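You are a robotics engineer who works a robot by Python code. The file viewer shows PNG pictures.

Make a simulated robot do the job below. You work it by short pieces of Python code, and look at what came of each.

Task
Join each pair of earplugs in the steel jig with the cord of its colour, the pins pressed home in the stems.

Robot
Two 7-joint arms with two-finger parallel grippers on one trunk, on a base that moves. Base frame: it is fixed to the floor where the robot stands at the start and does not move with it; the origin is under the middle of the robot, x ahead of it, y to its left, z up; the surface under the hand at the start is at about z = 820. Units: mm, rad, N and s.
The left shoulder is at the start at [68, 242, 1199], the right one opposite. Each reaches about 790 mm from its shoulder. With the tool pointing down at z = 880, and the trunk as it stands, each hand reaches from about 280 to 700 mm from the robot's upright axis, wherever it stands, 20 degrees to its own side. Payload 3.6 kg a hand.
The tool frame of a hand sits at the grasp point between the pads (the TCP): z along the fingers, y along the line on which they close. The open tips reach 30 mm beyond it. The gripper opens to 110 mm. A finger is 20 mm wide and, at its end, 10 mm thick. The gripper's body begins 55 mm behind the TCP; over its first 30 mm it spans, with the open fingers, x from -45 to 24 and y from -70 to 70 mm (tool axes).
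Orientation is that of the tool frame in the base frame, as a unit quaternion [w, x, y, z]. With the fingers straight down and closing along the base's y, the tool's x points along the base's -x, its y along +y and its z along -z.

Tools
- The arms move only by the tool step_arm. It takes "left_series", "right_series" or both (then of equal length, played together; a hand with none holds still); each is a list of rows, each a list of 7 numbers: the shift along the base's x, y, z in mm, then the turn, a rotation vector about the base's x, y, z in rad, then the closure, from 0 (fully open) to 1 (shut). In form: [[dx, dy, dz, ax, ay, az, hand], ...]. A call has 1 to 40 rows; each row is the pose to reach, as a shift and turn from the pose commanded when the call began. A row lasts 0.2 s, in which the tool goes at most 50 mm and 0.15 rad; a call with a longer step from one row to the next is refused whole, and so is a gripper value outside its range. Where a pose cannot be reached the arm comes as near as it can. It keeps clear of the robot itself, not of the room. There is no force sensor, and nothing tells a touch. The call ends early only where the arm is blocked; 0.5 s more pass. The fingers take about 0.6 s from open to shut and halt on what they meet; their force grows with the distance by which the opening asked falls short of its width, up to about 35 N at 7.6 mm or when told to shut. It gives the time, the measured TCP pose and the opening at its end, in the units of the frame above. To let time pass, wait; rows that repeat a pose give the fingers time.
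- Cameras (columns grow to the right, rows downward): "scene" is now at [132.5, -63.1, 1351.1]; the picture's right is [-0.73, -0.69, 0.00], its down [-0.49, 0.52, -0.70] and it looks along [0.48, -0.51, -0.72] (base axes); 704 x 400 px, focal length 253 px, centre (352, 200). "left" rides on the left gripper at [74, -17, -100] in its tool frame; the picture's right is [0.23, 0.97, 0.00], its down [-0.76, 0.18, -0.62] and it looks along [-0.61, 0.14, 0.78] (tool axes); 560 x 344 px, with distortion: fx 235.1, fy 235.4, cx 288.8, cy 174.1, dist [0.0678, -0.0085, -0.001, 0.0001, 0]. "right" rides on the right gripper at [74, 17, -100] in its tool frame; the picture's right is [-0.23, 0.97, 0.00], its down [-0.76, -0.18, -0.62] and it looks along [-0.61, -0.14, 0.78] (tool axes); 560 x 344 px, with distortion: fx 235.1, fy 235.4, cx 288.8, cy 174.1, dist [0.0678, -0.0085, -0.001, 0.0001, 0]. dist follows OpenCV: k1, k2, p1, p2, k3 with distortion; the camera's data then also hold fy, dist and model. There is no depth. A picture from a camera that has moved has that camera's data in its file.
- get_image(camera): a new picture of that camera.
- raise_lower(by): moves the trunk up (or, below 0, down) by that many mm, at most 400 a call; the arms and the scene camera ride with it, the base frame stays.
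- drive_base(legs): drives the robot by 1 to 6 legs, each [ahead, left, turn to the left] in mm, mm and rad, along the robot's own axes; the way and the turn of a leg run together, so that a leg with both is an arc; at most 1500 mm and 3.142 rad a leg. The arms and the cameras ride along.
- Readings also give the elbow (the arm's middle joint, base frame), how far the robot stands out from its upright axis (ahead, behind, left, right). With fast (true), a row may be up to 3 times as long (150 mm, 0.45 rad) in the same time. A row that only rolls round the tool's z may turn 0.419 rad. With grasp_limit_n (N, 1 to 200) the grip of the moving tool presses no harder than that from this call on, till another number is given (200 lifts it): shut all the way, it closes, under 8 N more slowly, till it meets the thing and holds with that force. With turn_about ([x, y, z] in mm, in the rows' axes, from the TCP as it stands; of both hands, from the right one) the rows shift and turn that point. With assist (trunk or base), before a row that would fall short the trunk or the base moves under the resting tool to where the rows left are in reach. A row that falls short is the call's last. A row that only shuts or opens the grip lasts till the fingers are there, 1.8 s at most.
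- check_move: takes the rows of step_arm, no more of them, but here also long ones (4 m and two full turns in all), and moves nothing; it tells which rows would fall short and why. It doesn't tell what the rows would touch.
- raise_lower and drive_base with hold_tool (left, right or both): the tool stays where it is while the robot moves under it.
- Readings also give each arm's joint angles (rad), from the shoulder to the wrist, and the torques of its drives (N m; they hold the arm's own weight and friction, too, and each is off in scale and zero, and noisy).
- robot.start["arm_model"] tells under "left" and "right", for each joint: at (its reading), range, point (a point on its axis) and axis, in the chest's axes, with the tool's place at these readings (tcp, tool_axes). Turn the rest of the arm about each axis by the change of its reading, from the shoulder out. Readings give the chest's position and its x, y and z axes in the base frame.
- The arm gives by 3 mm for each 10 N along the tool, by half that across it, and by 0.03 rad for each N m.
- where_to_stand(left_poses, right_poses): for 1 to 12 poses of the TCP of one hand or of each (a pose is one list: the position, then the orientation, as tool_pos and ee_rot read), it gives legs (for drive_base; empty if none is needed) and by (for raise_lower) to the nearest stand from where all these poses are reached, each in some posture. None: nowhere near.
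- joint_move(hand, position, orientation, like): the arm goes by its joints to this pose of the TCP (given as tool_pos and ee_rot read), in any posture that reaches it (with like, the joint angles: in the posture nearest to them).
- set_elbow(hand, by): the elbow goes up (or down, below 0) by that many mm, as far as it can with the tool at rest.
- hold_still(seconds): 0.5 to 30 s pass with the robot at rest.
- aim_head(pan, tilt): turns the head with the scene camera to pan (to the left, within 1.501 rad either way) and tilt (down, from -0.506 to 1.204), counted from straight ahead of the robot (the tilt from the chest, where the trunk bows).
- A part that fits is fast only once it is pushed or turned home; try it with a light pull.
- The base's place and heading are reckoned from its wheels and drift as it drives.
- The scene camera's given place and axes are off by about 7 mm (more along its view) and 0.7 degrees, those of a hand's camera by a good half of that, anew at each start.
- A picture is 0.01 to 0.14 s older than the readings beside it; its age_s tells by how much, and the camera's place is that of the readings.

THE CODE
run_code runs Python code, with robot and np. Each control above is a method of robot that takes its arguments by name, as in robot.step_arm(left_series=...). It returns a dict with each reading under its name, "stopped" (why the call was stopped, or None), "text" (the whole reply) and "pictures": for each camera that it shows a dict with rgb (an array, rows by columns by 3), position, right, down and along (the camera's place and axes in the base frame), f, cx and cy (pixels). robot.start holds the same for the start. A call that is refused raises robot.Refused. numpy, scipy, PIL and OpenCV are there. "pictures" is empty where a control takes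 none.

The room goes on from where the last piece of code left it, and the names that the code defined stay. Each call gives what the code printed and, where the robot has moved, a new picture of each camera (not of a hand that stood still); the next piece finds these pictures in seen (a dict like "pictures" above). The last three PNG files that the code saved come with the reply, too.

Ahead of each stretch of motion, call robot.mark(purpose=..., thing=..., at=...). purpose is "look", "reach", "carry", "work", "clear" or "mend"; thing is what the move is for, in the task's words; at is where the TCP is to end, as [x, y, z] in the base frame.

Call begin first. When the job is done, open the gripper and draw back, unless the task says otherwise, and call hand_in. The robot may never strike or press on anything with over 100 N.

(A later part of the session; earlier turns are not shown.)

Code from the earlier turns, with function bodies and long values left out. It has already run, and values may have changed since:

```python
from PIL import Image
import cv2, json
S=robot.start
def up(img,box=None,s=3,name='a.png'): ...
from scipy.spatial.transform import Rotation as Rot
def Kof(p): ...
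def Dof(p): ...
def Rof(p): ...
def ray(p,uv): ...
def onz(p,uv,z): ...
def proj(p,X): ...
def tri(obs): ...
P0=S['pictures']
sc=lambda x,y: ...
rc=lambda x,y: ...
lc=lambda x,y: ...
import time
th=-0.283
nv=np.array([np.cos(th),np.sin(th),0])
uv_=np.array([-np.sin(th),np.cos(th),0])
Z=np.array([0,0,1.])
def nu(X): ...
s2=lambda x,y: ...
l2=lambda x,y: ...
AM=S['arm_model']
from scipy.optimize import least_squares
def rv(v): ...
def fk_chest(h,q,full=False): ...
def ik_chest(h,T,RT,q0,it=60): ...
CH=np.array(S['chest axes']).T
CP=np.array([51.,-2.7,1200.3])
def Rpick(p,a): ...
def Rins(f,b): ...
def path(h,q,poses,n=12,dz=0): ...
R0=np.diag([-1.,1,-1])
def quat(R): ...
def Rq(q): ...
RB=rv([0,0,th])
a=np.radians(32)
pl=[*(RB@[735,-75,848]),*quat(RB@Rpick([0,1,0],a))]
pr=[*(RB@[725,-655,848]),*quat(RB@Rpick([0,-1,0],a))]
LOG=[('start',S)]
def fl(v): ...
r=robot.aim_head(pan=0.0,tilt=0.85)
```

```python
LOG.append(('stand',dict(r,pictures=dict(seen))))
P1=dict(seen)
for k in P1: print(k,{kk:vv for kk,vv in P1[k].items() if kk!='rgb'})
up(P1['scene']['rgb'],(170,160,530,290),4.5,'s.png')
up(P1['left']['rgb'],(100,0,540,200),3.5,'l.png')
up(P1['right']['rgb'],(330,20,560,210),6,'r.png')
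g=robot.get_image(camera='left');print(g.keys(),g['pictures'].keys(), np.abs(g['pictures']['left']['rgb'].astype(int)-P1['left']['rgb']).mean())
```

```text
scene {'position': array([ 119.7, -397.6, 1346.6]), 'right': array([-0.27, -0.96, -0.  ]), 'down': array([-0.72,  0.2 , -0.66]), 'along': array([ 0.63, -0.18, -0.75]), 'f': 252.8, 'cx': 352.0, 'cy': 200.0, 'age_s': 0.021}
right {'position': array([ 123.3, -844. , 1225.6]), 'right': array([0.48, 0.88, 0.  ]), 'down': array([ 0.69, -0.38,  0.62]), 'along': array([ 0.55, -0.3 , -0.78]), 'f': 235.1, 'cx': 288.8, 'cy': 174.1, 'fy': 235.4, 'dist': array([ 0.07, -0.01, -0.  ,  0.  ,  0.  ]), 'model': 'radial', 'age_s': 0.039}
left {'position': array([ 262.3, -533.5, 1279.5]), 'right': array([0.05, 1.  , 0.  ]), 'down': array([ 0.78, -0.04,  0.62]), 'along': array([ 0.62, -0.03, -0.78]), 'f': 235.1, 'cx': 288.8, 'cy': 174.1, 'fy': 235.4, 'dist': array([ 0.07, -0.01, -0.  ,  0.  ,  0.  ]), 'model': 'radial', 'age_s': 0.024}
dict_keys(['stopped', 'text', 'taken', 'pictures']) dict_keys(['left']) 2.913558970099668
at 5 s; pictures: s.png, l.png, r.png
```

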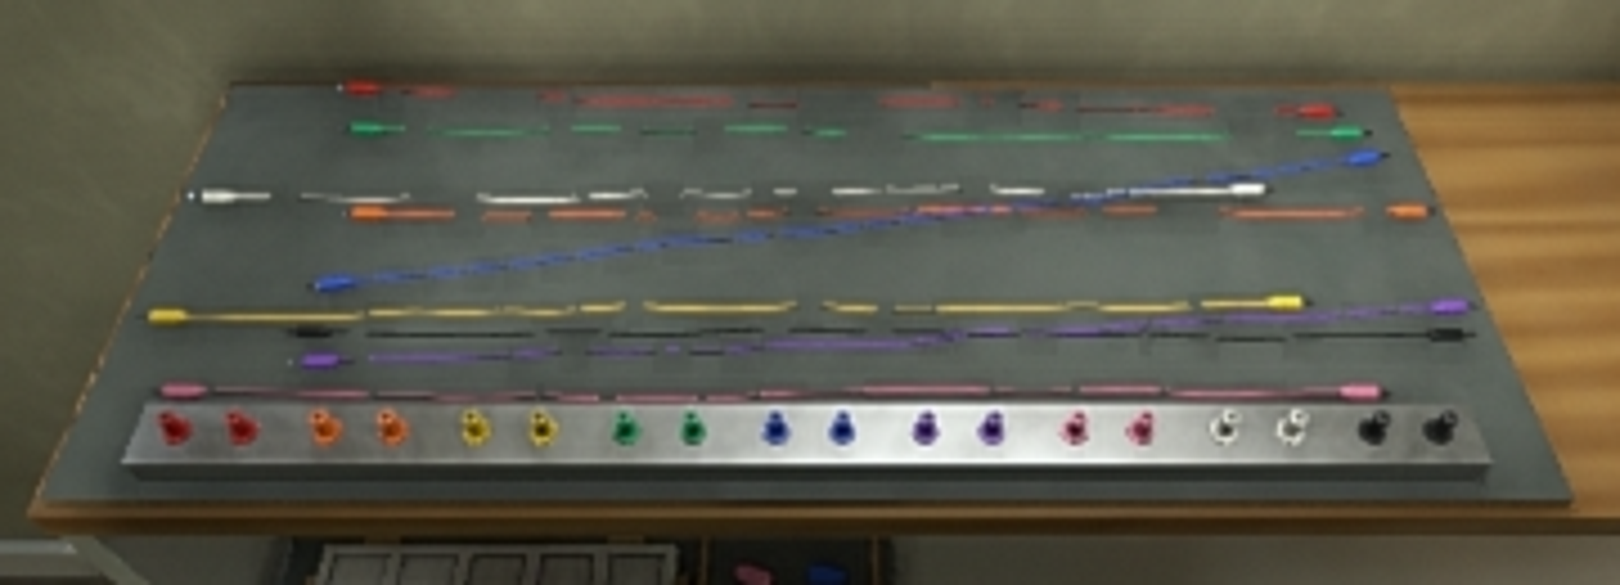

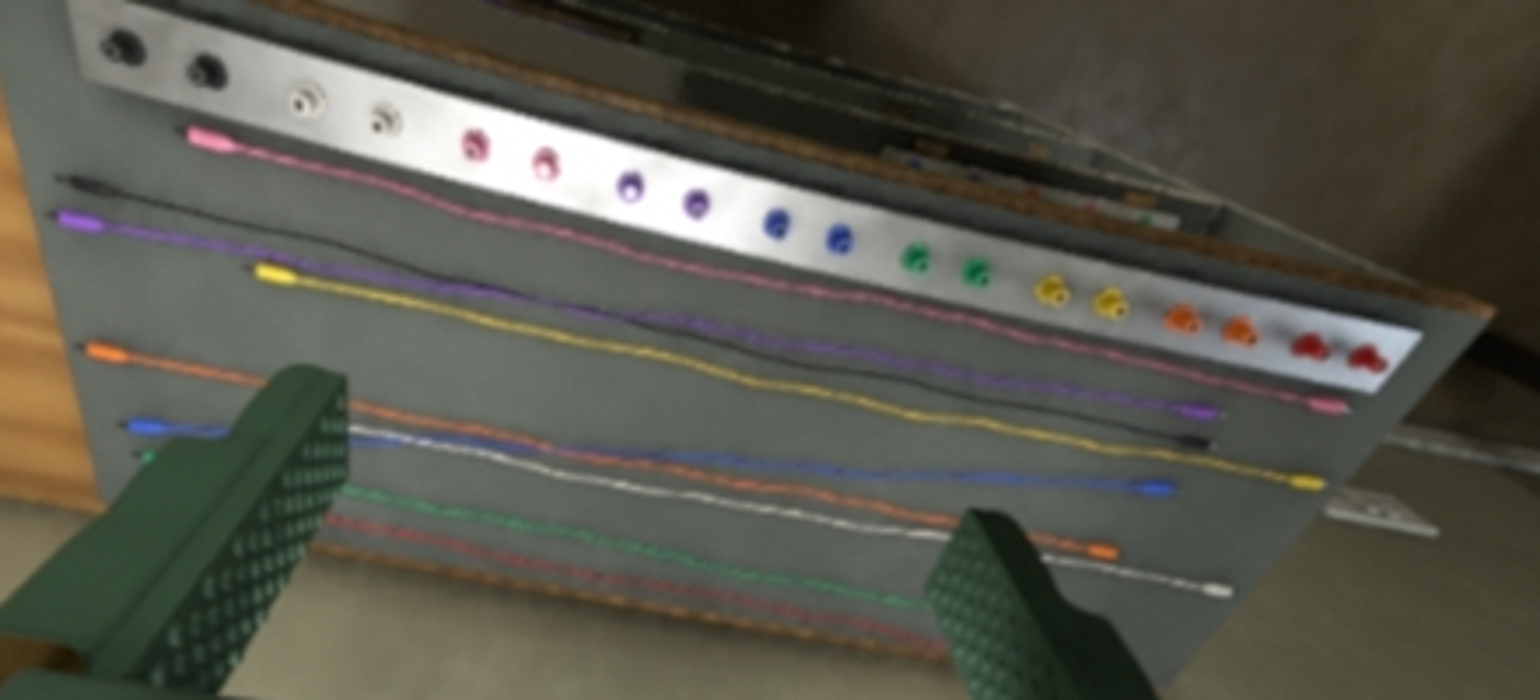

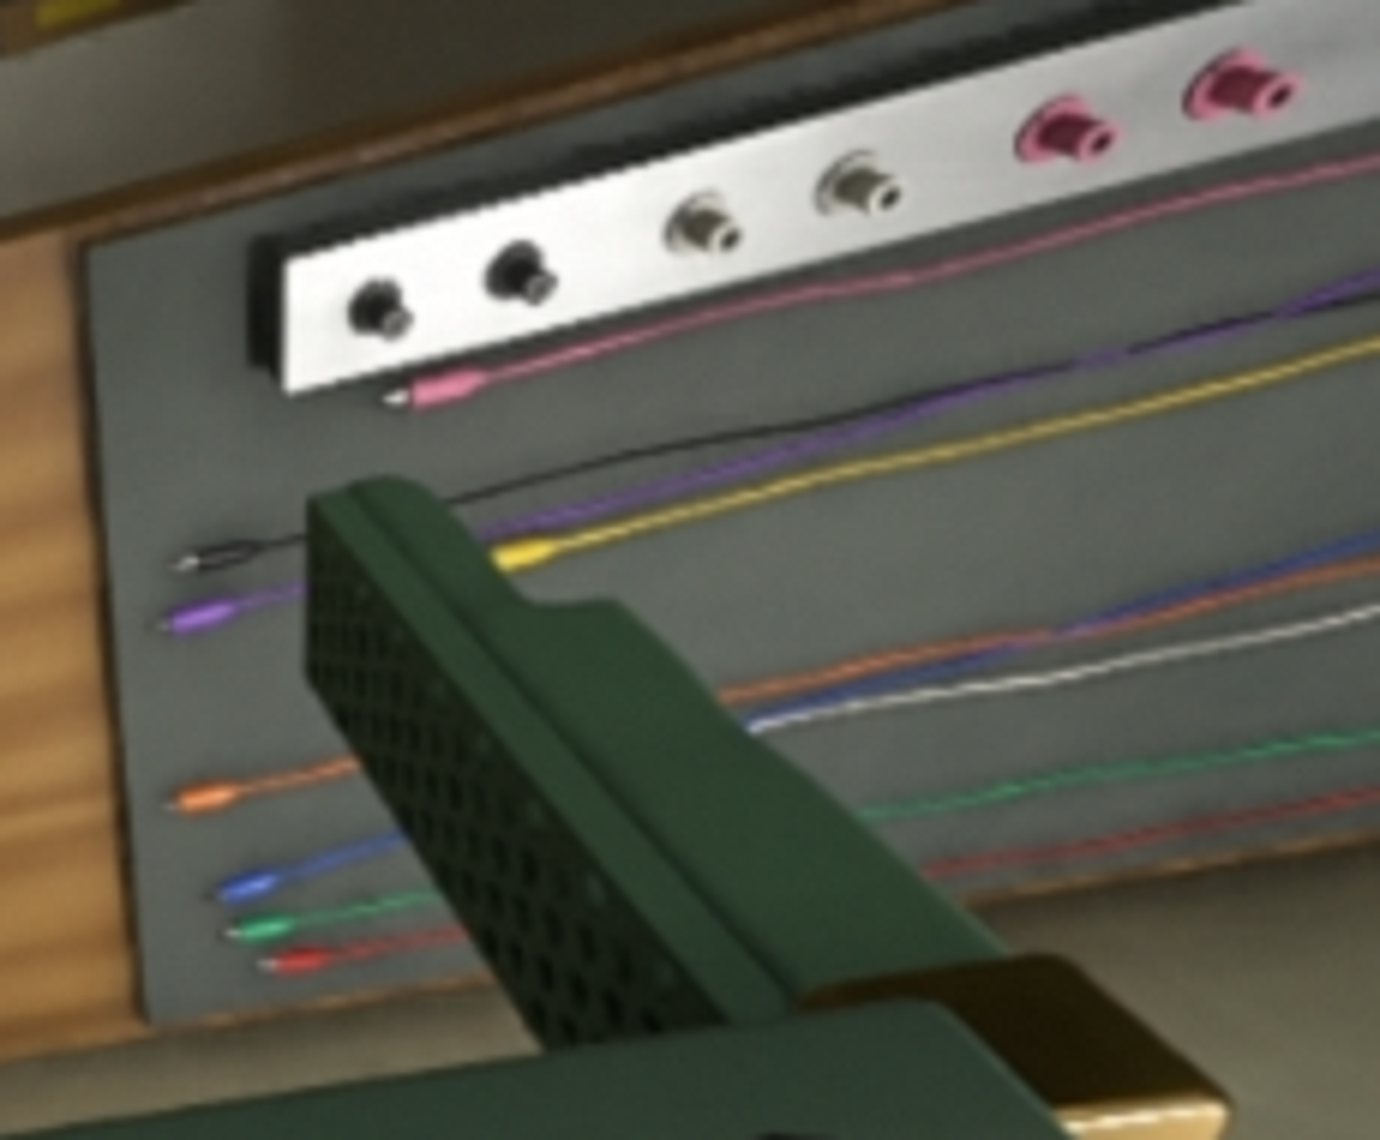

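```python
COL=['red','orange','yellow','green','blue','purple','pink','white','black']
def crop_grid(items,name,half=12,s=8,cols=6):
    # items: (img, (u,v) centre, [points], label)
    from PIL import ImageDraw
    n=len(items);rows=(n+cols-1)//cols;W=2*half*s
    out=Image.new('RGB',(min(n,cols)*W,rows*W))
    for i,(img,c,pts,lab) in enumerate(items):
        x0,y0=int(round(c[0]))-half,int(round(c[1]))-half
        im=Image.fromarray(np.clip(img,0,255).astype(np.uint8)).crop((x0,y0,x0+2*half,y0+2*half)).resize((W,W),Image.BICUBIC)
        d=ImageDraw.Draw(im)
        for p in pts:
            x,y=(p[0]-x0+.5)*s,(p[1]-y0+.5)*s;d.line([x-3,y,x+3,y],fill=(0,255,255));d.line([x,y-3,x,y+3],fill=(0,255,255))
        d.text((2,2),f'{lab} {x0},{y0}',fill=(255,255,0))
        out.paste(im,((i%cols)*W,(i//cols)*W))
    out.save(name)
def grab(cam,n=6):
    ps=[robot.get_image(camera=cam)['pictures'][cam] for _ in range(n)]
    p=dict(ps[-1]);p['rgb']=np.mean([q['rgb'].astype(np.float32) for q in ps],0);return p
t0=time.time()
P1={c:grab(c) for c in ('scene','left','right')};print(time.time()-t0)
s1=lambda x,y:((x+.5)/4.5-.5+170,(y+.5)/4.5-.5+160)
l1=lambda x,y:((x+.5)/3.5-.5+100,(y+.5)/3.5-.5)
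r1=lambda x,y:((x+.5)/6-.5+330,(y+.5)/6-.5+20)
# hole tops, index 0 = leftmost red .. 17 = rightmost black
H={}
H['R0']={17:rc(139,156),16:rc(219,161),15:rc(315,172),14:rc(391,177),13:rc(484,182),12:rc(555,188),11:rc(642,193),10:rc(711,199),9:rc(794,204),8:rc(861,208),7:rc(941,212),6:rc(1008,215),5:rc(1089,219),4:rc(1154,222),3:rc(1238,224),2:rc(1304,226),1:rc(1389,228),0:rc(1459,229)}
H['L0']={0:lc(879,259),1:lc(802,216),2:lc(695,157),3:lc(603,104),4:lc(478,33)}
H['L1']={17:l1(114,51),16:l1(200,75),15:l1(300,104),14:l1(379,126),0:l1(1379,364),1:l1(1321,351),2:l1(1251,336),3:l1(1191,324),4:l1(1119,309),5:l1(1060,296),6:l1(982,277),7:l1(921,264)}
H['R1']={17:r1(396,321),16:r1(539,286),15:r1(729,239),14:r1(887,200),13:r1(1101,144),12:r1(1279,97)}
H['S1']={0:s1(169,418),1:s1(236,418),2:s1(320,418),3:s1(387,418),4:s1(471,418),5:s1(538,418),6:s1(623,418),7:s1(690,418),8:s1(775,418),9:s1(842,418),10:s1(927,418),11:s1(994,418),12:s1(1078,418),13:s1(1146,418),14:s1(1229,418),15:s1(1297,418),16:s1(1381,418),17:s1(1448,418)}
VIEW={'R0':('right',0,P0['right']),'L0':('left',0,P0['left']),'S0':('scene',0,P0['scene']),'L1':('left',1,P1['left']),'R1':('right',1,P1['right']),'S1':('scene',1,P1['scene'])}
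crop_grid([(VIEW[v][2]['rgb'],q,[q],f'{v}_{i}') for v in ('R0','R1') for i,q in H[v].items()],'a.png',10,10,8)
crop_grid([(VIEW[v][2]['rgb'],q,[q],f'{v}_{i}') for v in ('L0','L1') for i,q in H[v].items()],'b.png',10,10,8)
crop_grid([(VIEW[v][2]['rgb'],q,[q],f'{v}_{i}') for v in ('S1',) for i,q in H[v].items()],'c.png',8,12,9)
```

```text
6.88585901260376
at 5 s; pictures: a.png, b.png, c.png
```

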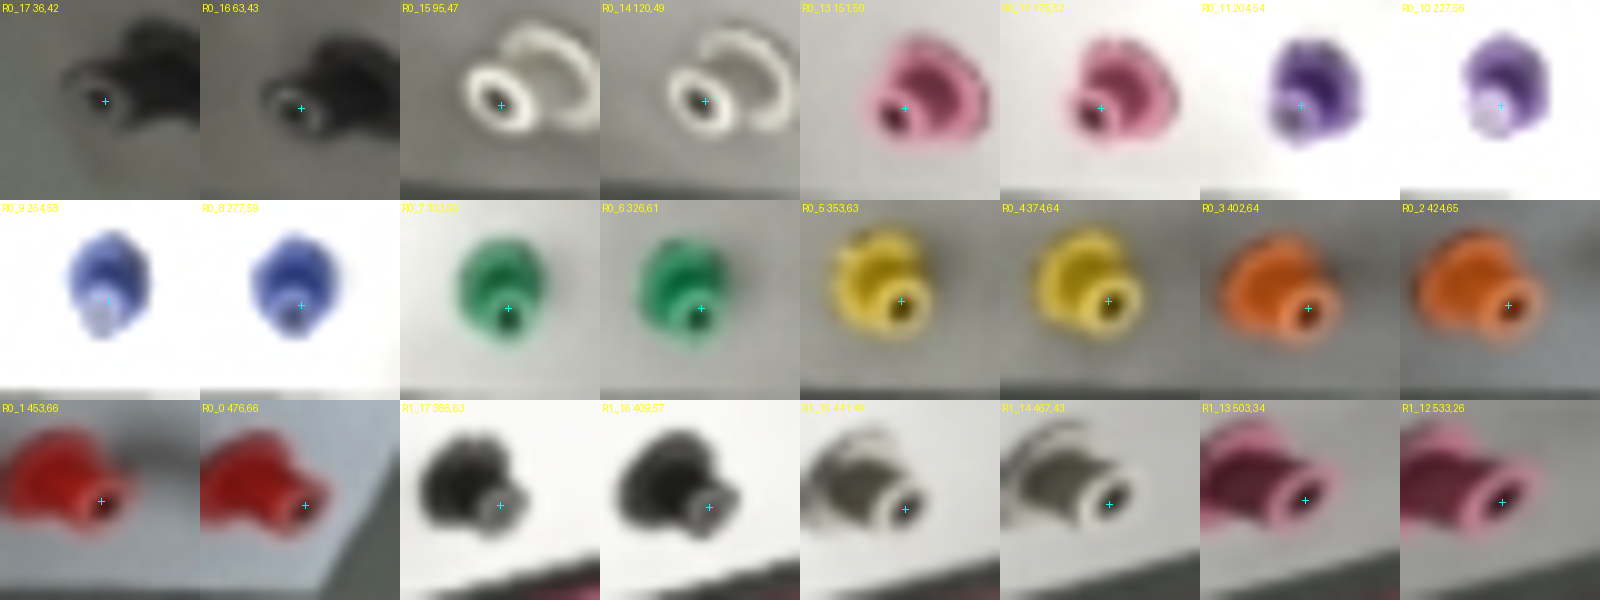

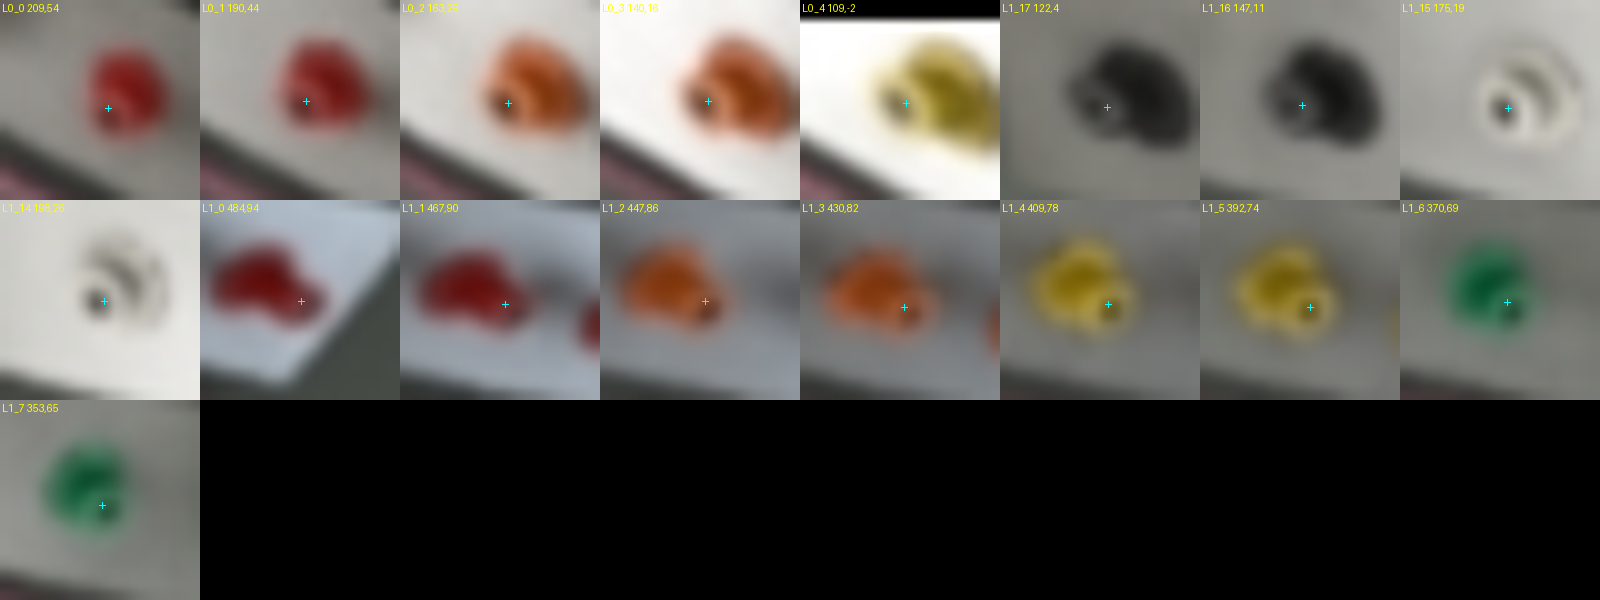

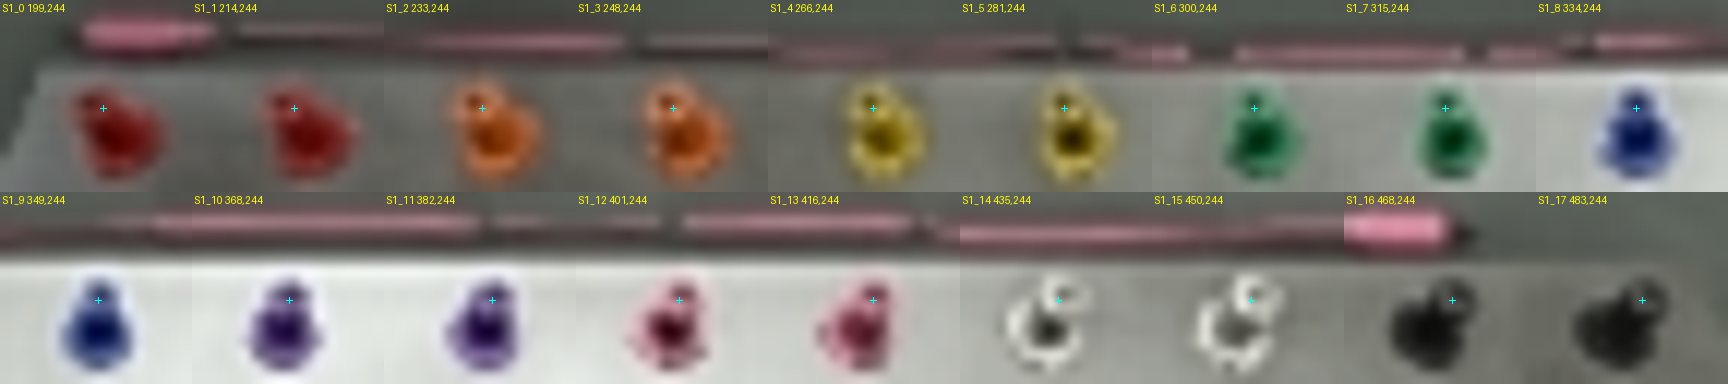

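```python
from scipy import ndimage as ndi
def darkspot(img,q,sig=1.0,rad=1.6):
    g=np.asarray(img,np.float32).mean(2)
    x0,y0=int(round(q[0])),int(round(q[1]));h=10
    gp=np.pad(g,h,mode='edge')[y0:y0+2*h+1,x0:x0+2*h+1]
    k=10;U=cv2.resize(gp,None,fx=k,fy=k,interpolation=cv2.INTER_CUBIC)
    U=ndi.gaussian_filter(U,0.4*sig*k)
    yy,xx=np.mgrid[:U.shape[0],:U.shape[1]];X=(xx+.5)/k-.5+x0-h;Y=(yy+.5)/k-.5+y0-h
    mn=(U==ndi.minimum_filter(U,9))&((X-q[0])**2+(Y-q[1])**2<rad**2)
    if not mn.any(): return None
    i=np.argmin(np.where(mn,(X-q[0])**2+(Y-q[1])**2,1e9));return (X.flat[i],Y.flat[i])
OBS=[]
for v in H:
    for i,q in H[v].items():
        d=darkspot(VIEW[v][2]['rgb'],q,rad=1.7 if v!='S1' else 1.1)
        if v=='S1' and d is None: d=(q[0]+(i-8.5)*0.07,q[1]-0.6)
        if d is not None: OBS.append((v,('hole',i),np.array(d),0.35))
# sleeve centres and other marks
def addobs(v,f,dd,sg=0.7):
    for k,q in dd.items(): OBS.append((v,k,np.array(f(*q)),sg))
addobs('R0',rc,{('slv','pinkR'):(271,214),('slv','purpleR'):(190,307),('slv','yellowR'):(367,323),('slv','orangeR'):(252,413),('slv','whiteR'):(420,443),('slv','blueR'):(308,470),('slv','greenR'):(330,496),('slv','redR'):(359,518),('slv','blackR'):(190,274),('slv','pinkL'):(1418,274),('slv','purpleL'):(1280,304),('slv','blackL'):(1282,334),('slv','yellowL'):(1415,355),('slv','greenL'):(1207,532),('slv','redL'):(1206,570),('pt','jigFL'):(1502,185),('pt','jigBL'):(1465,256)})
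addobs('L0',lc,{('slv','pinkL'):(903,325),('slv','purpleL'):(746,284),('slv','yellowL'):(919,434),('slv','blueL'):(733,389),('slv','whiteL'):(868,564),('pt','jigFL'):(950,241),('pt','jigBL'):(926,313)})
addobs('L1',l1,{('slv','pinkR'):(210,140),('slv','purpleR'):(80,221),('slv','yellowR'):(275,273),('slv','orangeR'):(106,352),('slv','blueR'):(147,427),('slv','pinkL'):(1328,405),('slv','purpleL'):(1199,411),('slv','yellowL'):(1307,482),('slv','blueL'):(1157,488),('slv','orangeL'):(1102,551),('slv','whiteL'):(1216,590),('pt','jigFL'):(1422,334),('pt','jigBL'):(1374,394),('pt','jigBR'):(82,78)})
addobs('R1',r1,{('slv','pinkR'):(444,388),('slv','blackR'):(224,555),('slv','purpleR'):(200,616),('slv','orangeR'):(205,797),('slv','blueR'):(246,886),('slv','greenR'):(264,929),('slv','redR'):(301,960),('pt','jigBR'):(283,394),('pt','jigFR'):(286,261),('pt','matFR'):(88,246),('pt','matBR'):(150,1020)})
addobs('S1',s1,{('slv','pinkL'):(182,390),('slv','pinkR'):(1361,391),('slv','purpleL'):(320,360),('slv','purpleR'):(1450,305),('slv','blackL'):(313,332),('slv','blackR'):(1446,335),('slv','yellowL'):(167,316),('slv','yellowR'):(1286,301),('slv','blueL'):(333,283),('slv','blueR'):(1365,157),('slv','orangeL'):(369,213),('slv','orangeR'):(1410,211),('slv','whiteL'):(218,196),('slv','whiteR'):(1248,189),('slv','greenL'):(367,128),('slv','greenR'):(1348,133),('slv','redL'):(361,88),('slv','redR'):(1319,111),('pt','jigFL'):(122,463),('pt','jigFR'):(1492,464),('pt','jigBR'):(1466,405),('pt','matFR'):(1573,499),('pt','matBR'):(1390,87)})
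addobs('S0',sc,{('slv','pinkL'):(251,640),('slv','purpleL'):(344,573),('slv','yellowL'):(188,602),('slv','yellowR'):(908,287),('slv','blueL'):(305,523),('slv','orangeL'):(289,471),('slv','whiteL'):(150,512),('slv','whiteR'):(843,238),('slv','greenL'):(233,423),('slv','greenR'):(871,189),('slv','redL'):(203,399),('slv','redR'):(848,184),('slv','blueR'):(889,200),('slv','orangeR'):(932,217),('slv','purpleR'):(990,257),('slv','pinkR'):(981,313),('pt','jigFL'):(265,696),('pt','matFR'):(1105,325)})
class BA:
    # world = odometry frame of stand 1; per-stand planar correction, per-camera mount correction, per-view jitter
    def __init__(s): s.x={}
    def cam(s,v,x=None):
        x=x or s.x;c,st,p=VIEW[v];return s.corr(c,st,p,x,x.get(('jit',v)))
    def corr(s,c,st,p,x=None,j=None):
        x=x or s.x;R=Rof(p);o=np.array(p['position'],float);m=x[('mount',c)]
        o=o+R@m[:3];R=R@rv(m[3:]/1000)
        if j is not None: o=o+j[:3];R=rv(j[3:]/1000)@R
        if ('stand',st) in x:
            d=x[('stand',st)];Q=rv([0,0,d[2]/1000]);c0=np.array([370,-460,0.]);o=Q@(o-c0)+c0+[d[0],d[1],0];R=Q@R
        q=dict(p);q.update(position=o,right=R[:,0],down=R[:,1],along=R[:,2]);return q
    def pt(s,k,x=None):
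        x=x or s.x
        if k[0]=='hole':
            n0,u0,z,t,pp,ip=x['jig'];i=k[1];d=(4-i//2)*pp+(0.5-i%2)*ip
            return n0*nv+u0*uv_+z*Z+d*(rv([0,0,t/1000])@uv_)
        if k[0]=='slv': return np.r_[x[k],x['zs'][0]]
        return x[k]
    def solve(s):
        x=s.x
        x.setdefault('jig',np.array([487,-348,862,0,72,32.]));x.setdefault('zs',np.array([826.]))
        for c in ('scene','left','right'): x.setdefault(('mount',c),np.zeros(6))
        for v,(c,st,p) in VIEW.items():
            x.setdefault(('jit',v),np.zeros(6))
            if st!=1: x.setdefault(('stand',st),np.zeros(3))
        for v,k,q,sg in OBS:
            if k[0]=='slv' and k not in x: x[k]=onz(VIEW[v][2],q,826)[:2]
            if k[0]=='pt' and k not in x: x[k]=onz(VIEW[v][2],q,840)
        keys=list(x);ix=np.cumsum([0]+[len(x[k]) for k in keys])
        un=lambda z:{k:z[ix[i]:ix[i+1]] for i,k in enumerate(keys)}
        byv={}
        for o in OBS: byv.setdefault(o[0],[]).append(o)
        def res(z,det=False):
            y=un(z);out=[];dd={}
            for v,os_ in byv.items():
                e=(np.atleast_2d(proj(s.cam(v,y),[s.pt(o[1],y) for o in os_]))-[o[2] for o in os_]);dd[v]=e
                out.append((e/np.array([o[3] for o in os_])[:,None]).ravel())
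            if det: return dd
            for k in keys:
                if k[0]=='mount': out.append(y[k]/(np.array([4,4,6,8,8,8.]) if k[1]=='scene' else np.array([2.3,2.3,3.3,4.5,4.5,4.5])))
                if k[0]=='stand': out.append(y[k]/[10,10,15])
                if k[0]=='jit': out.append(y[k]/[.3,.3,.3,1.2,1.2,1.2])
            return np.concatenate(out)
        sol=least_squares(res,np.concatenate([x[k] for k in keys]),loss='soft_l1',f_scale=2)
        s.x=un(sol.x);C=np.linalg.pinv(sol.jac.T@sol.jac);s.sd=un(np.sqrt(np.diag(C)))
        s.res=res(sol.x,True);s.byv=byv
        print({v:round(float(np.sqrt((e**2).mean())),2) for v,e in s.res.items()})
        for k in keys:
            if k in('jig','zs') or k[0] in('mount','stand'): print(k,s.x[k],'+-',s.sd[k])
ba=BA();ba.solve()
for k in ba.x:
    if k[0] in('slv','pt'): print(k,nu(ba.pt(k)))
```

```text
{'R0': 0.15, 'L0': 0.16, 'L1': 0.16, 'R1': 0.2, 'S1': 0.15, 'S0': 0.23}
jig [ 489.36 -342.19  861.47   11.61   72.07   32.02] +- [2.12 1.72 3.36 2.99 0.45 0.25]
zs [833.48] +- [3.51]
('mount', 'scene') [ -0.14   4.36   1.95 -10.54   2.73  -3.15] +- [1.94 2.15 1.97 3.07 2.7  2.48]
('mount', 'left') [ 0.04  0.15 -1.94  0.14  2.61  2.68] +- [1.48 1.72 2.07 3.35 2.56 2.59]
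('mount', 'right') [ 0.29  0.88  0.77 -3.3   1.61  2.97] +- [1.96 1.71 2.26 3.15 2.17 2.45]
('stand', 0) [-0.24  4.6   7.65] +- [1.28 2.5  1.84]
('slv', 'pinkR') [ 522.72 -623.16  833.48]
('slv', 'purpleR') [ 575.54 -687.14  833.48]
('slv', 'yellowR') [ 577.07 -598.63  833.48]
('slv', 'orangeR') [ 641.79 -687.13  833.48]
('slv', 'whiteR') [ 656.52 -596.92  833.48]
('slv', 'blueR') [ 682.93 -673.41  833.48]
('slv', 'greenR') [ 703.12 -668.44  833.48]
('slv', 'redR') [ 720.79 -656.23  833.48]
('slv', 'blackR') [ 557.58 -678.83  833.48]
('slv', 'pinkL') [515.72 -23.21 833.48]
('slv', 'purpleL') [534.18 -88.33 833.48]
('slv', 'blackL') [551.28 -79.31 833.48]
('slv', 'yellowL') [560.87   1.2  833.48]
('slv', 'greenL') [698.07 -67.86 833.48]
('slv', 'redL') [733.22 -55.6  833.48]
('pt', 'jigFL') [469.4  -17.46 845.08]
('pt', 'jigBL') [501.79 -15.46 845.73]
('slv', 'blueL') [583.71 -81.38 833.48]
('slv', 'whiteL') [644.17   3.31 833.48]
('slv', 'orangeL') [632.68 -87.07 833.48]
('pt', 'jigBR') [ 509.85 -667.71  844.25]
('pt', 'jigFR') [ 477.33 -667.69  844.35]
('pt', 'matFR') [ 468.34 -711.69  824.94]
('pt', 'matBR') [ 743.58 -708.66  830.42]
at 5 s; pictures: none, as the robot has not moved
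```

```python
th2=th+ba.x['jig'][3]/1000
N=np.array([np.cos(th2),np.sin(th2),0]);U=np.array([-np.sin(th2),np.cos(th2),0])
def NU(X): X=np.array(X);return np.array([X@N,X@U,X[2]])
def W(n,u,z): return n*N+u*U+z*Z
last=r
def pose(h,r=None):
    r=r or last;return np.array(r[h+'_tool_pos'],float),Rq(r[h+'_ee_rot'])
GRIP={'left':0.,'right':0.}
def clo(w): return float(np.clip(1-w/110.,0,1))
def smooth(s): return s*s*(3-2*s)
def plan(h,wps,n=None,vmax=38,wmax=0.125,start=None,ease=True):
    # wps: list of (T,R,closure); flowing spline through them, from the present pose
    from scipy.interpolate import PchipInterpolator
    from scipy.spatial.transform import RotationSpline
    T0,R0_=start or pose(h);Ts=[T0]+[np.array(w[0],float) for w in wps];Rs=[R0_]+[w[1] for w in wps];cs=[GRIP[h]]+[w[2] for w in wps]
    d=[max(np.linalg.norm(Ts[i+1]-Ts[i])/vmax,Rot.from_matrix(Rs[i+1]@Rs[i].T).magnitude()/wmax,0.3) for i in range(len(wps))]
    t=np.r_[0,np.cumsum(d)];fT=PchipInterpolator(t,np.array(Ts));fc=PchipInterpolator(t,cs)
    from scipy.spatial.transform import Slerp
    fR=Slerp(t,Rot.from_matrix(np.array(Rs)))
    m=n or int(np.ceil(t[-1]*1.15))+1
    while True:
        s=np.linspace(0,1,m+1)
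        if ease:
            v=np.clip(np.minimum(np.arange(m)+.7,m-np.arange(m)-.4)/2.5,0,1);s=np.r_[0,np.cumsum(v)]/v.sum()
        tt=np.clip(s*t[-1],0,t[-1]);P=fT(tt);RR=fR(tt)
        ok=np.linalg.norm(np.diff(P,axis=0),axis=1).max()<49 and (RR[1:]*RR[:-1].inv()).magnitude().max()<0.147
        if ok or n: break
        m+=1
    return [fl([*(P[i]-T0),*Rot.from_matrix(RR[i].as_matrix()@R0_.T).as_rotvec(),np.clip(fc(tt[i]),0,1)]) for i in range(1,m+1)]
def plan2(wl=None,wr=None,**kw):
    d={h:w for h,w in (('left',wl),('right',wr)) if w}
    n=max(len(plan(h,w,**kw)) for h,w in d.items());kw.pop('n',None)
    return {h+'_series':plan(h,w,n=n,**kw) for h,w in d.items()}
def go(ser,**kw):
    global last
    r=robot.step_arm(**ser,**kw);last=r;LOG.append(('move',{k:v for k,v in r.items() if k!='pictures'}))
    for h in GRIP:
        if h+'_series' in ser: GRIP[h]=ser[h+'_series'][-1][6]
    if r['stopped']: print('STOPPED',r['stopped'])
    return r
def show(r=None):
    r=r or last
    for h in ('left','right'): print(h,NU(r[h+'_tool_pos']),'w',r[h+'_width'],'q',r[h+'_joint angles'],'elb',NU(r[h+'_elbow']))
    print('t',r['time'],'base',r['robot x, y, heading'],'chest',r['chest position'])
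A_=np.radians(32)
CT=np.array([-10,0,30.]);ZT=np.array([np.sin(A_),0,-np.cos(A_)]);PT=np.array([np.cos(A_),0,np.sin(A_)])
def pickpose(C,p): 
    R=Rpick(p,A_);return C-R@CT,R
sl=ba.pt(('slv','pinkL'));sr=ba.pt(('slv','pinkR'));print(NU(sl),NU(sr),NU(ba.pt(('pt','jigBL'))),NU(ba.pt(('pt','jigBR'))))
TL,RL=pickpose(sl+Z*55+N*1-U*3,U);TR,RR_=pickpose(sr+Z*55+N*1+U*3,-U)
ser=plan2([(TL,RL,clo(14))],[(TR,RR_,clo(14))]);print(len(ser['left_series']))
print(robot.check_move(**ser)['text'])
```

```text
[515.42 -29.19 833.48] [ 515.45 -629.19  833.48] [501.58 -21.28 845.73] [ 502.07 -673.58  844.25]
17
every row is in reach
at 5 s; pictures: scene
```

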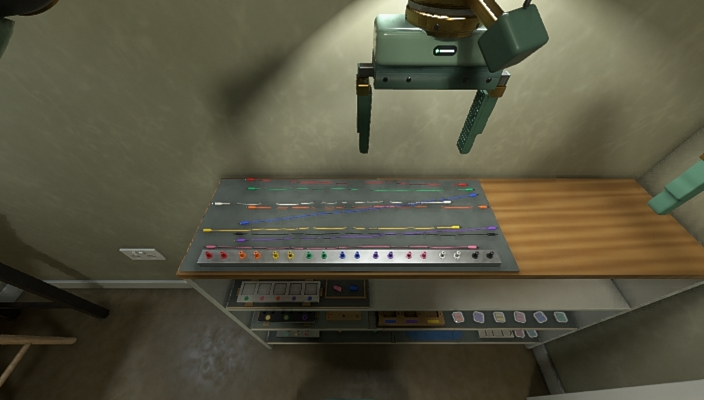

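```python
robot.mark(purpose='reach',thing='pink cord, both sleeves',at=fl(TL))
go(ser);show()
P2={c:grab(c) for c in ('scene','left','right')}
def up(img,box=None,s=3,name='a.png'):
    im=Image.fromarray(np.clip(img,0,255).astype(np.uint8))
    if box: im=im.crop(box)
    im=im.resize((int(im.width*s),int(im.height*s)),Image.BICUBIC); im.save(name)
up(P2['left']['rgb'],(160,0,440,200),5,'l.png');up(P2['right']['rgb'],(160,0,440,200),5,'r.png')
for h,T,R in (('left',TL,RL),('right',TR,RR_)):
    t,Rr=pose(h);print(t-T,Rot.from_matrix(Rr@R.T).as_rotvec()*1000)
```

```text
left [518.94 -39.33 916.9 ] w 14.0 q [1.428, 0.817, -1.599, 1.878, 1.991, -2.44, 0.438] elb [ 361.31   98.15 1134.6 ]
right [ 514.88 -618.62  918.4 ] w 13.7 q [1.47, 0.696, -1.649, 1.861, 2.091, -2.491, 0.569] elb [ 381.59 -770.4  1137.  ]
t 9.4 base [-30.6, -353.1, -0.276] chest [17.0, -368.1, 1199.6]
[ 2.5  -0.4  -2.32] [-4.11 -4.67  1.38]
[-1.47  0.57 -0.82] [-3.14  4.68  3.19]
at 9 s; pictures: scene, right, left, l.png, r.png
```

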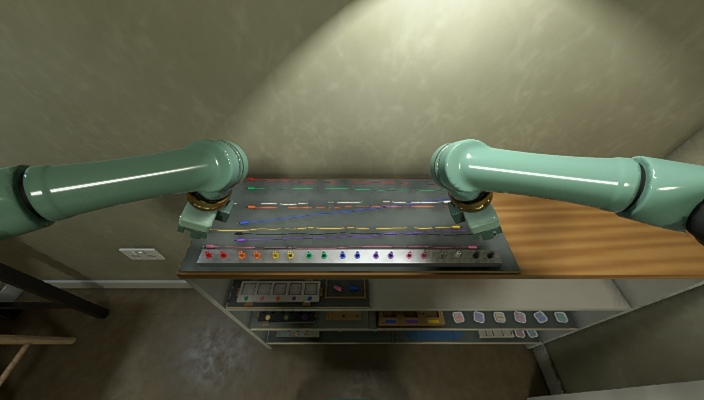

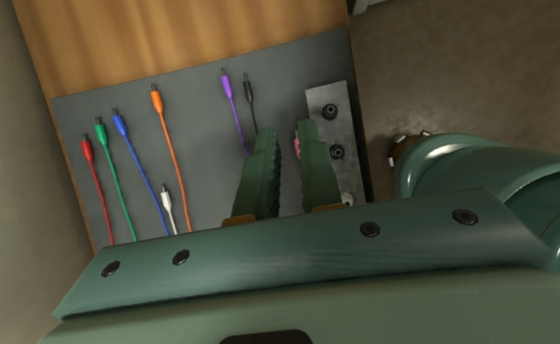

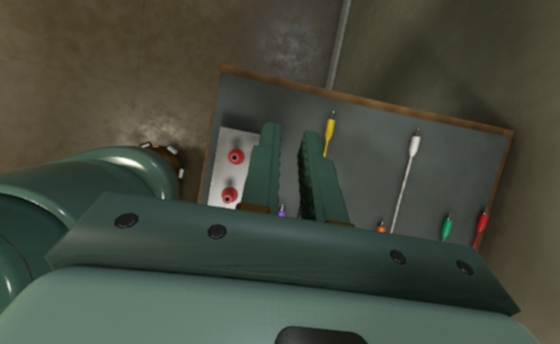

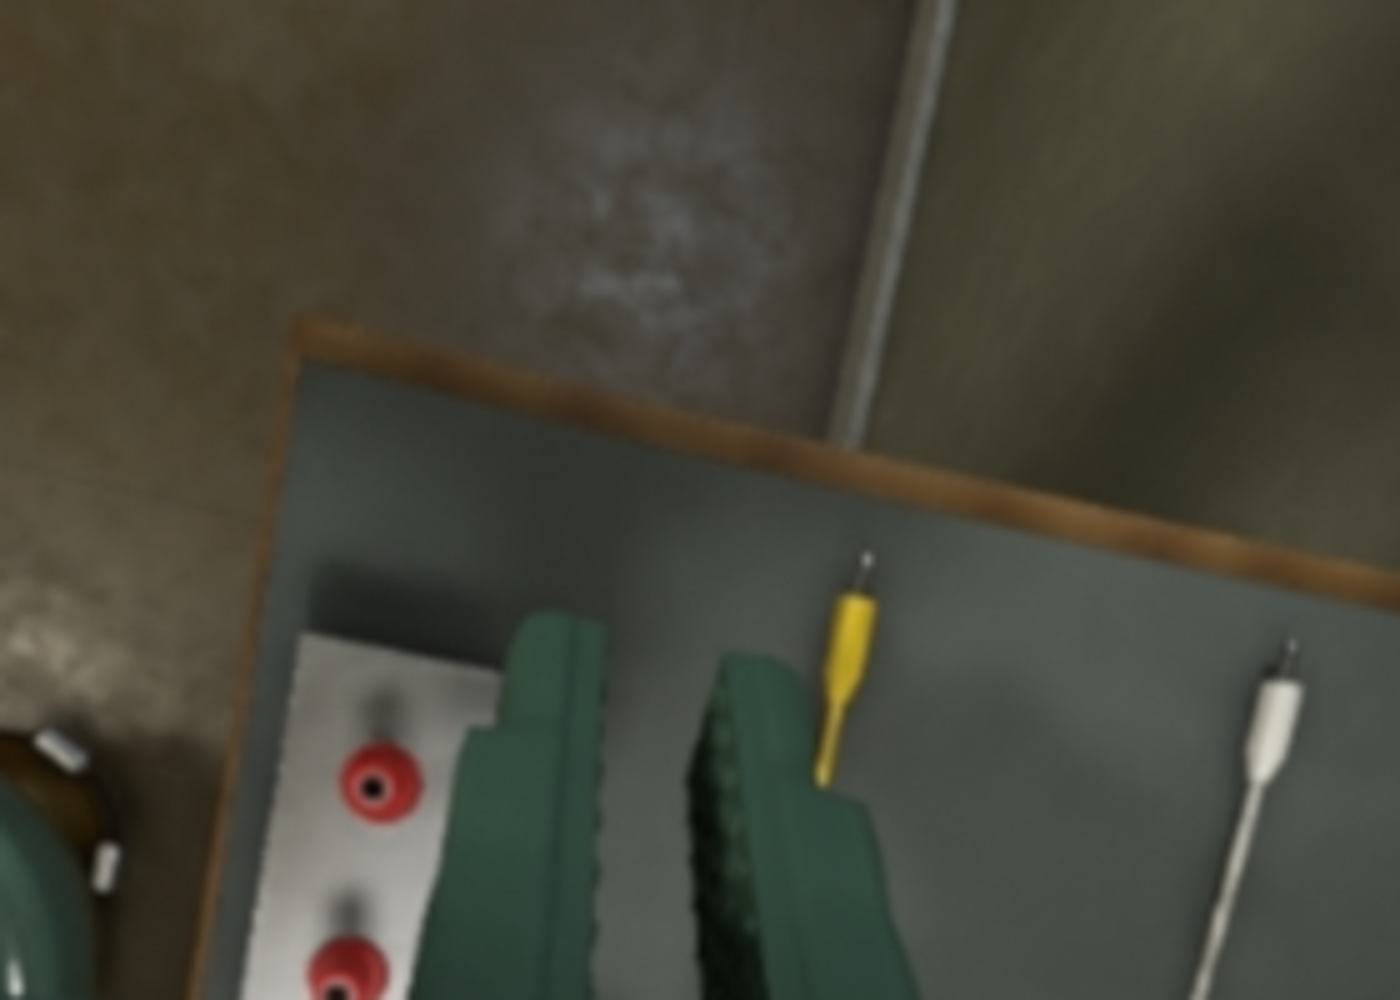

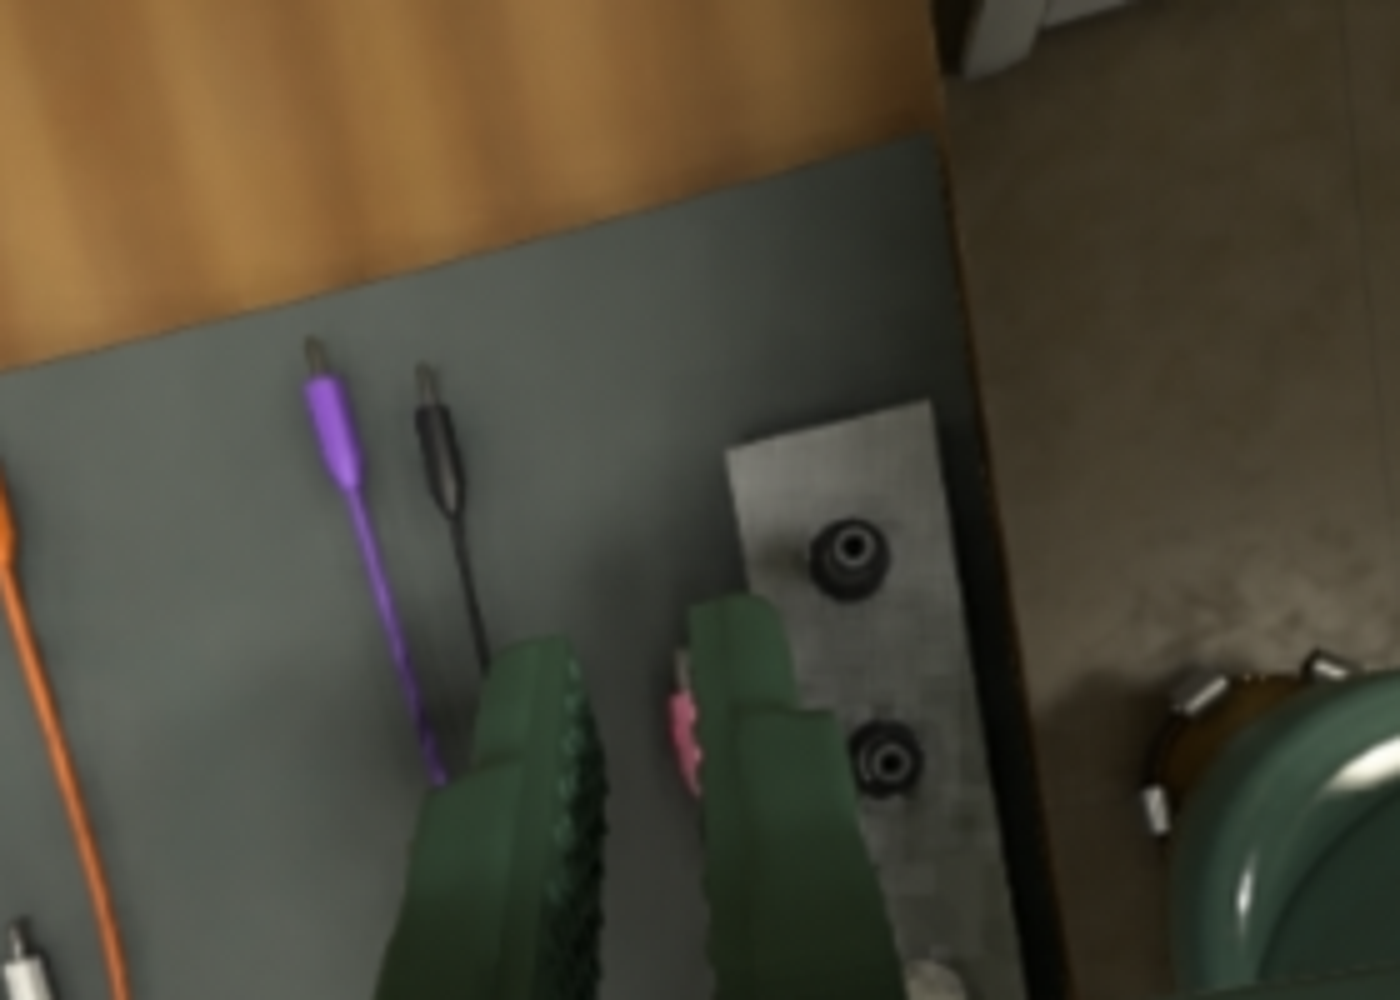

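```python
from PIL import ImageDraw
def overlay(p,box,s,lines=(),pts=(),gain=1.0,gamma=1.0):
    img=np.clip(255*(np.clip(p['rgb']*gain,0,255)/255.)**gamma,0,255).astype(np.uint8)
    im=Image.fromarray(img).crop(box);im=im.resize((int(im.width*s),int(im.height*s)),Image.BICUBIC);d=ImageDraw.Draw(im)
    f=lambda q:((q[0]-box[0]+.5)*s-.5,(q[1]-box[1]+.5)*s-.5)
    for L,c in lines: d.line([f(q) for q in np.atleast_2d(proj(p,L))],fill=c)
    for q,c in pts:
        x,y=f(proj(p,q) if len(q)==3 else q);d.line([x-4,y,x+4,y],fill=c);d.line([x,y-4,x,y+4],fill=c)
    d.text((2,2),f'{box[0]},{box[1]} x{s}',fill=(255,255,0))
    return im
def hcat(ims,name):
    out=Image.new('RGB',(sum(i.width for i in ims),max(i.height for i in ims)));x=0
    for i in ims: out.paste(i,(x,0));x+=i.width
    out.save(name);return out
def vcat(ims,name):
    out=Image.new('RGB',(max(i.width for i in ims),sum(i.height for i in ims)));y=0
    for i in ims: out.paste(i,(0,y));y+=i.height
    out.save(name);return out
def fingerlines(T,R,w):
    L=[]
    for sg in(1,-1):
        y=sg*w/2;y2=y+sg*10
        L.append((T+np.array([[10,y,-20],[10,y,30],[-10,y,30],[-10,y,-20]])@R.T,(255,255,0)))
        L.append((T+np.array([[10,y,30],[10,y2,30],[10,y2,10]])@R.T,(255,128,0)))
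    return L
VIEW.update(L2=('left',1,P2['left']),R2=('right',1,P2['right']))
r_st=LOG[1][1];r2=last
ims=[]
for h in('left','right'):
    T,R=pose(h);p=ba.corr(h,1,P2[h]);ims.append(overlay(p,(235,110,355,215),7,fingerlines(T,R,last[h+'_width']),gamma=.6))
    print(h,R.T@(P2[h]['position']-T),(R.T@Rof(P2[h])).T.round(4).tolist())
hcat(ims,'a.png')
ims=[]
for h,b1,b2 in(('left',(130,95,215,205),(355,135,440,245)),('right',(140,130,225,240),(370,90,455,200))):
    T,R=pose(h,r_st);p=ba.corr(h,1,P1[h])
    for b in(b1,b2): ims.append(overlay(p,b,5,fingerlines(T,R,110),gamma=.6))
    print(h,R.T@(P1[h]['position']-T),(R.T@Rof(P1[h])).T.round(4).tolist())
hcat(ims,'b.png')
T,R=pose('left',r_st);hcat([overlay(ba.corr('scene',1,P1['scene']),(340,0,560,165),6,fingerlines(T,R,110),gamma=.7)],'c.png')
```

```text
left [  72.8   -17.72 -100.52] [[0.2273, 0.9738, 0.0027], [-0.7606, 0.1793, -0.624], [-0.6082, 0.1398, 0.7814]]
right [ 74.68  17.86 -99.9 ] [[-0.2293, 0.9734, 0.0005], [-0.7607, -0.1789, -0.624], [-0.6073, -0.1435, 0.7814]]
left [ 73.2  -18.63 -99.6 ] [[0.2292, 0.9734, -0.0014], [-0.7612, 0.1783, -0.6235], [-0.6066, 0.144, 0.7818]]
right [ 73.91  15.53 -99.75] [[-0.2252, 0.9743, -0.0022], [-0.7618, -0.1774, -0.6231], [-0.6074, -0.1387, 0.7822]]
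at 9 s; pictures: a.png, b.png, c.png
```

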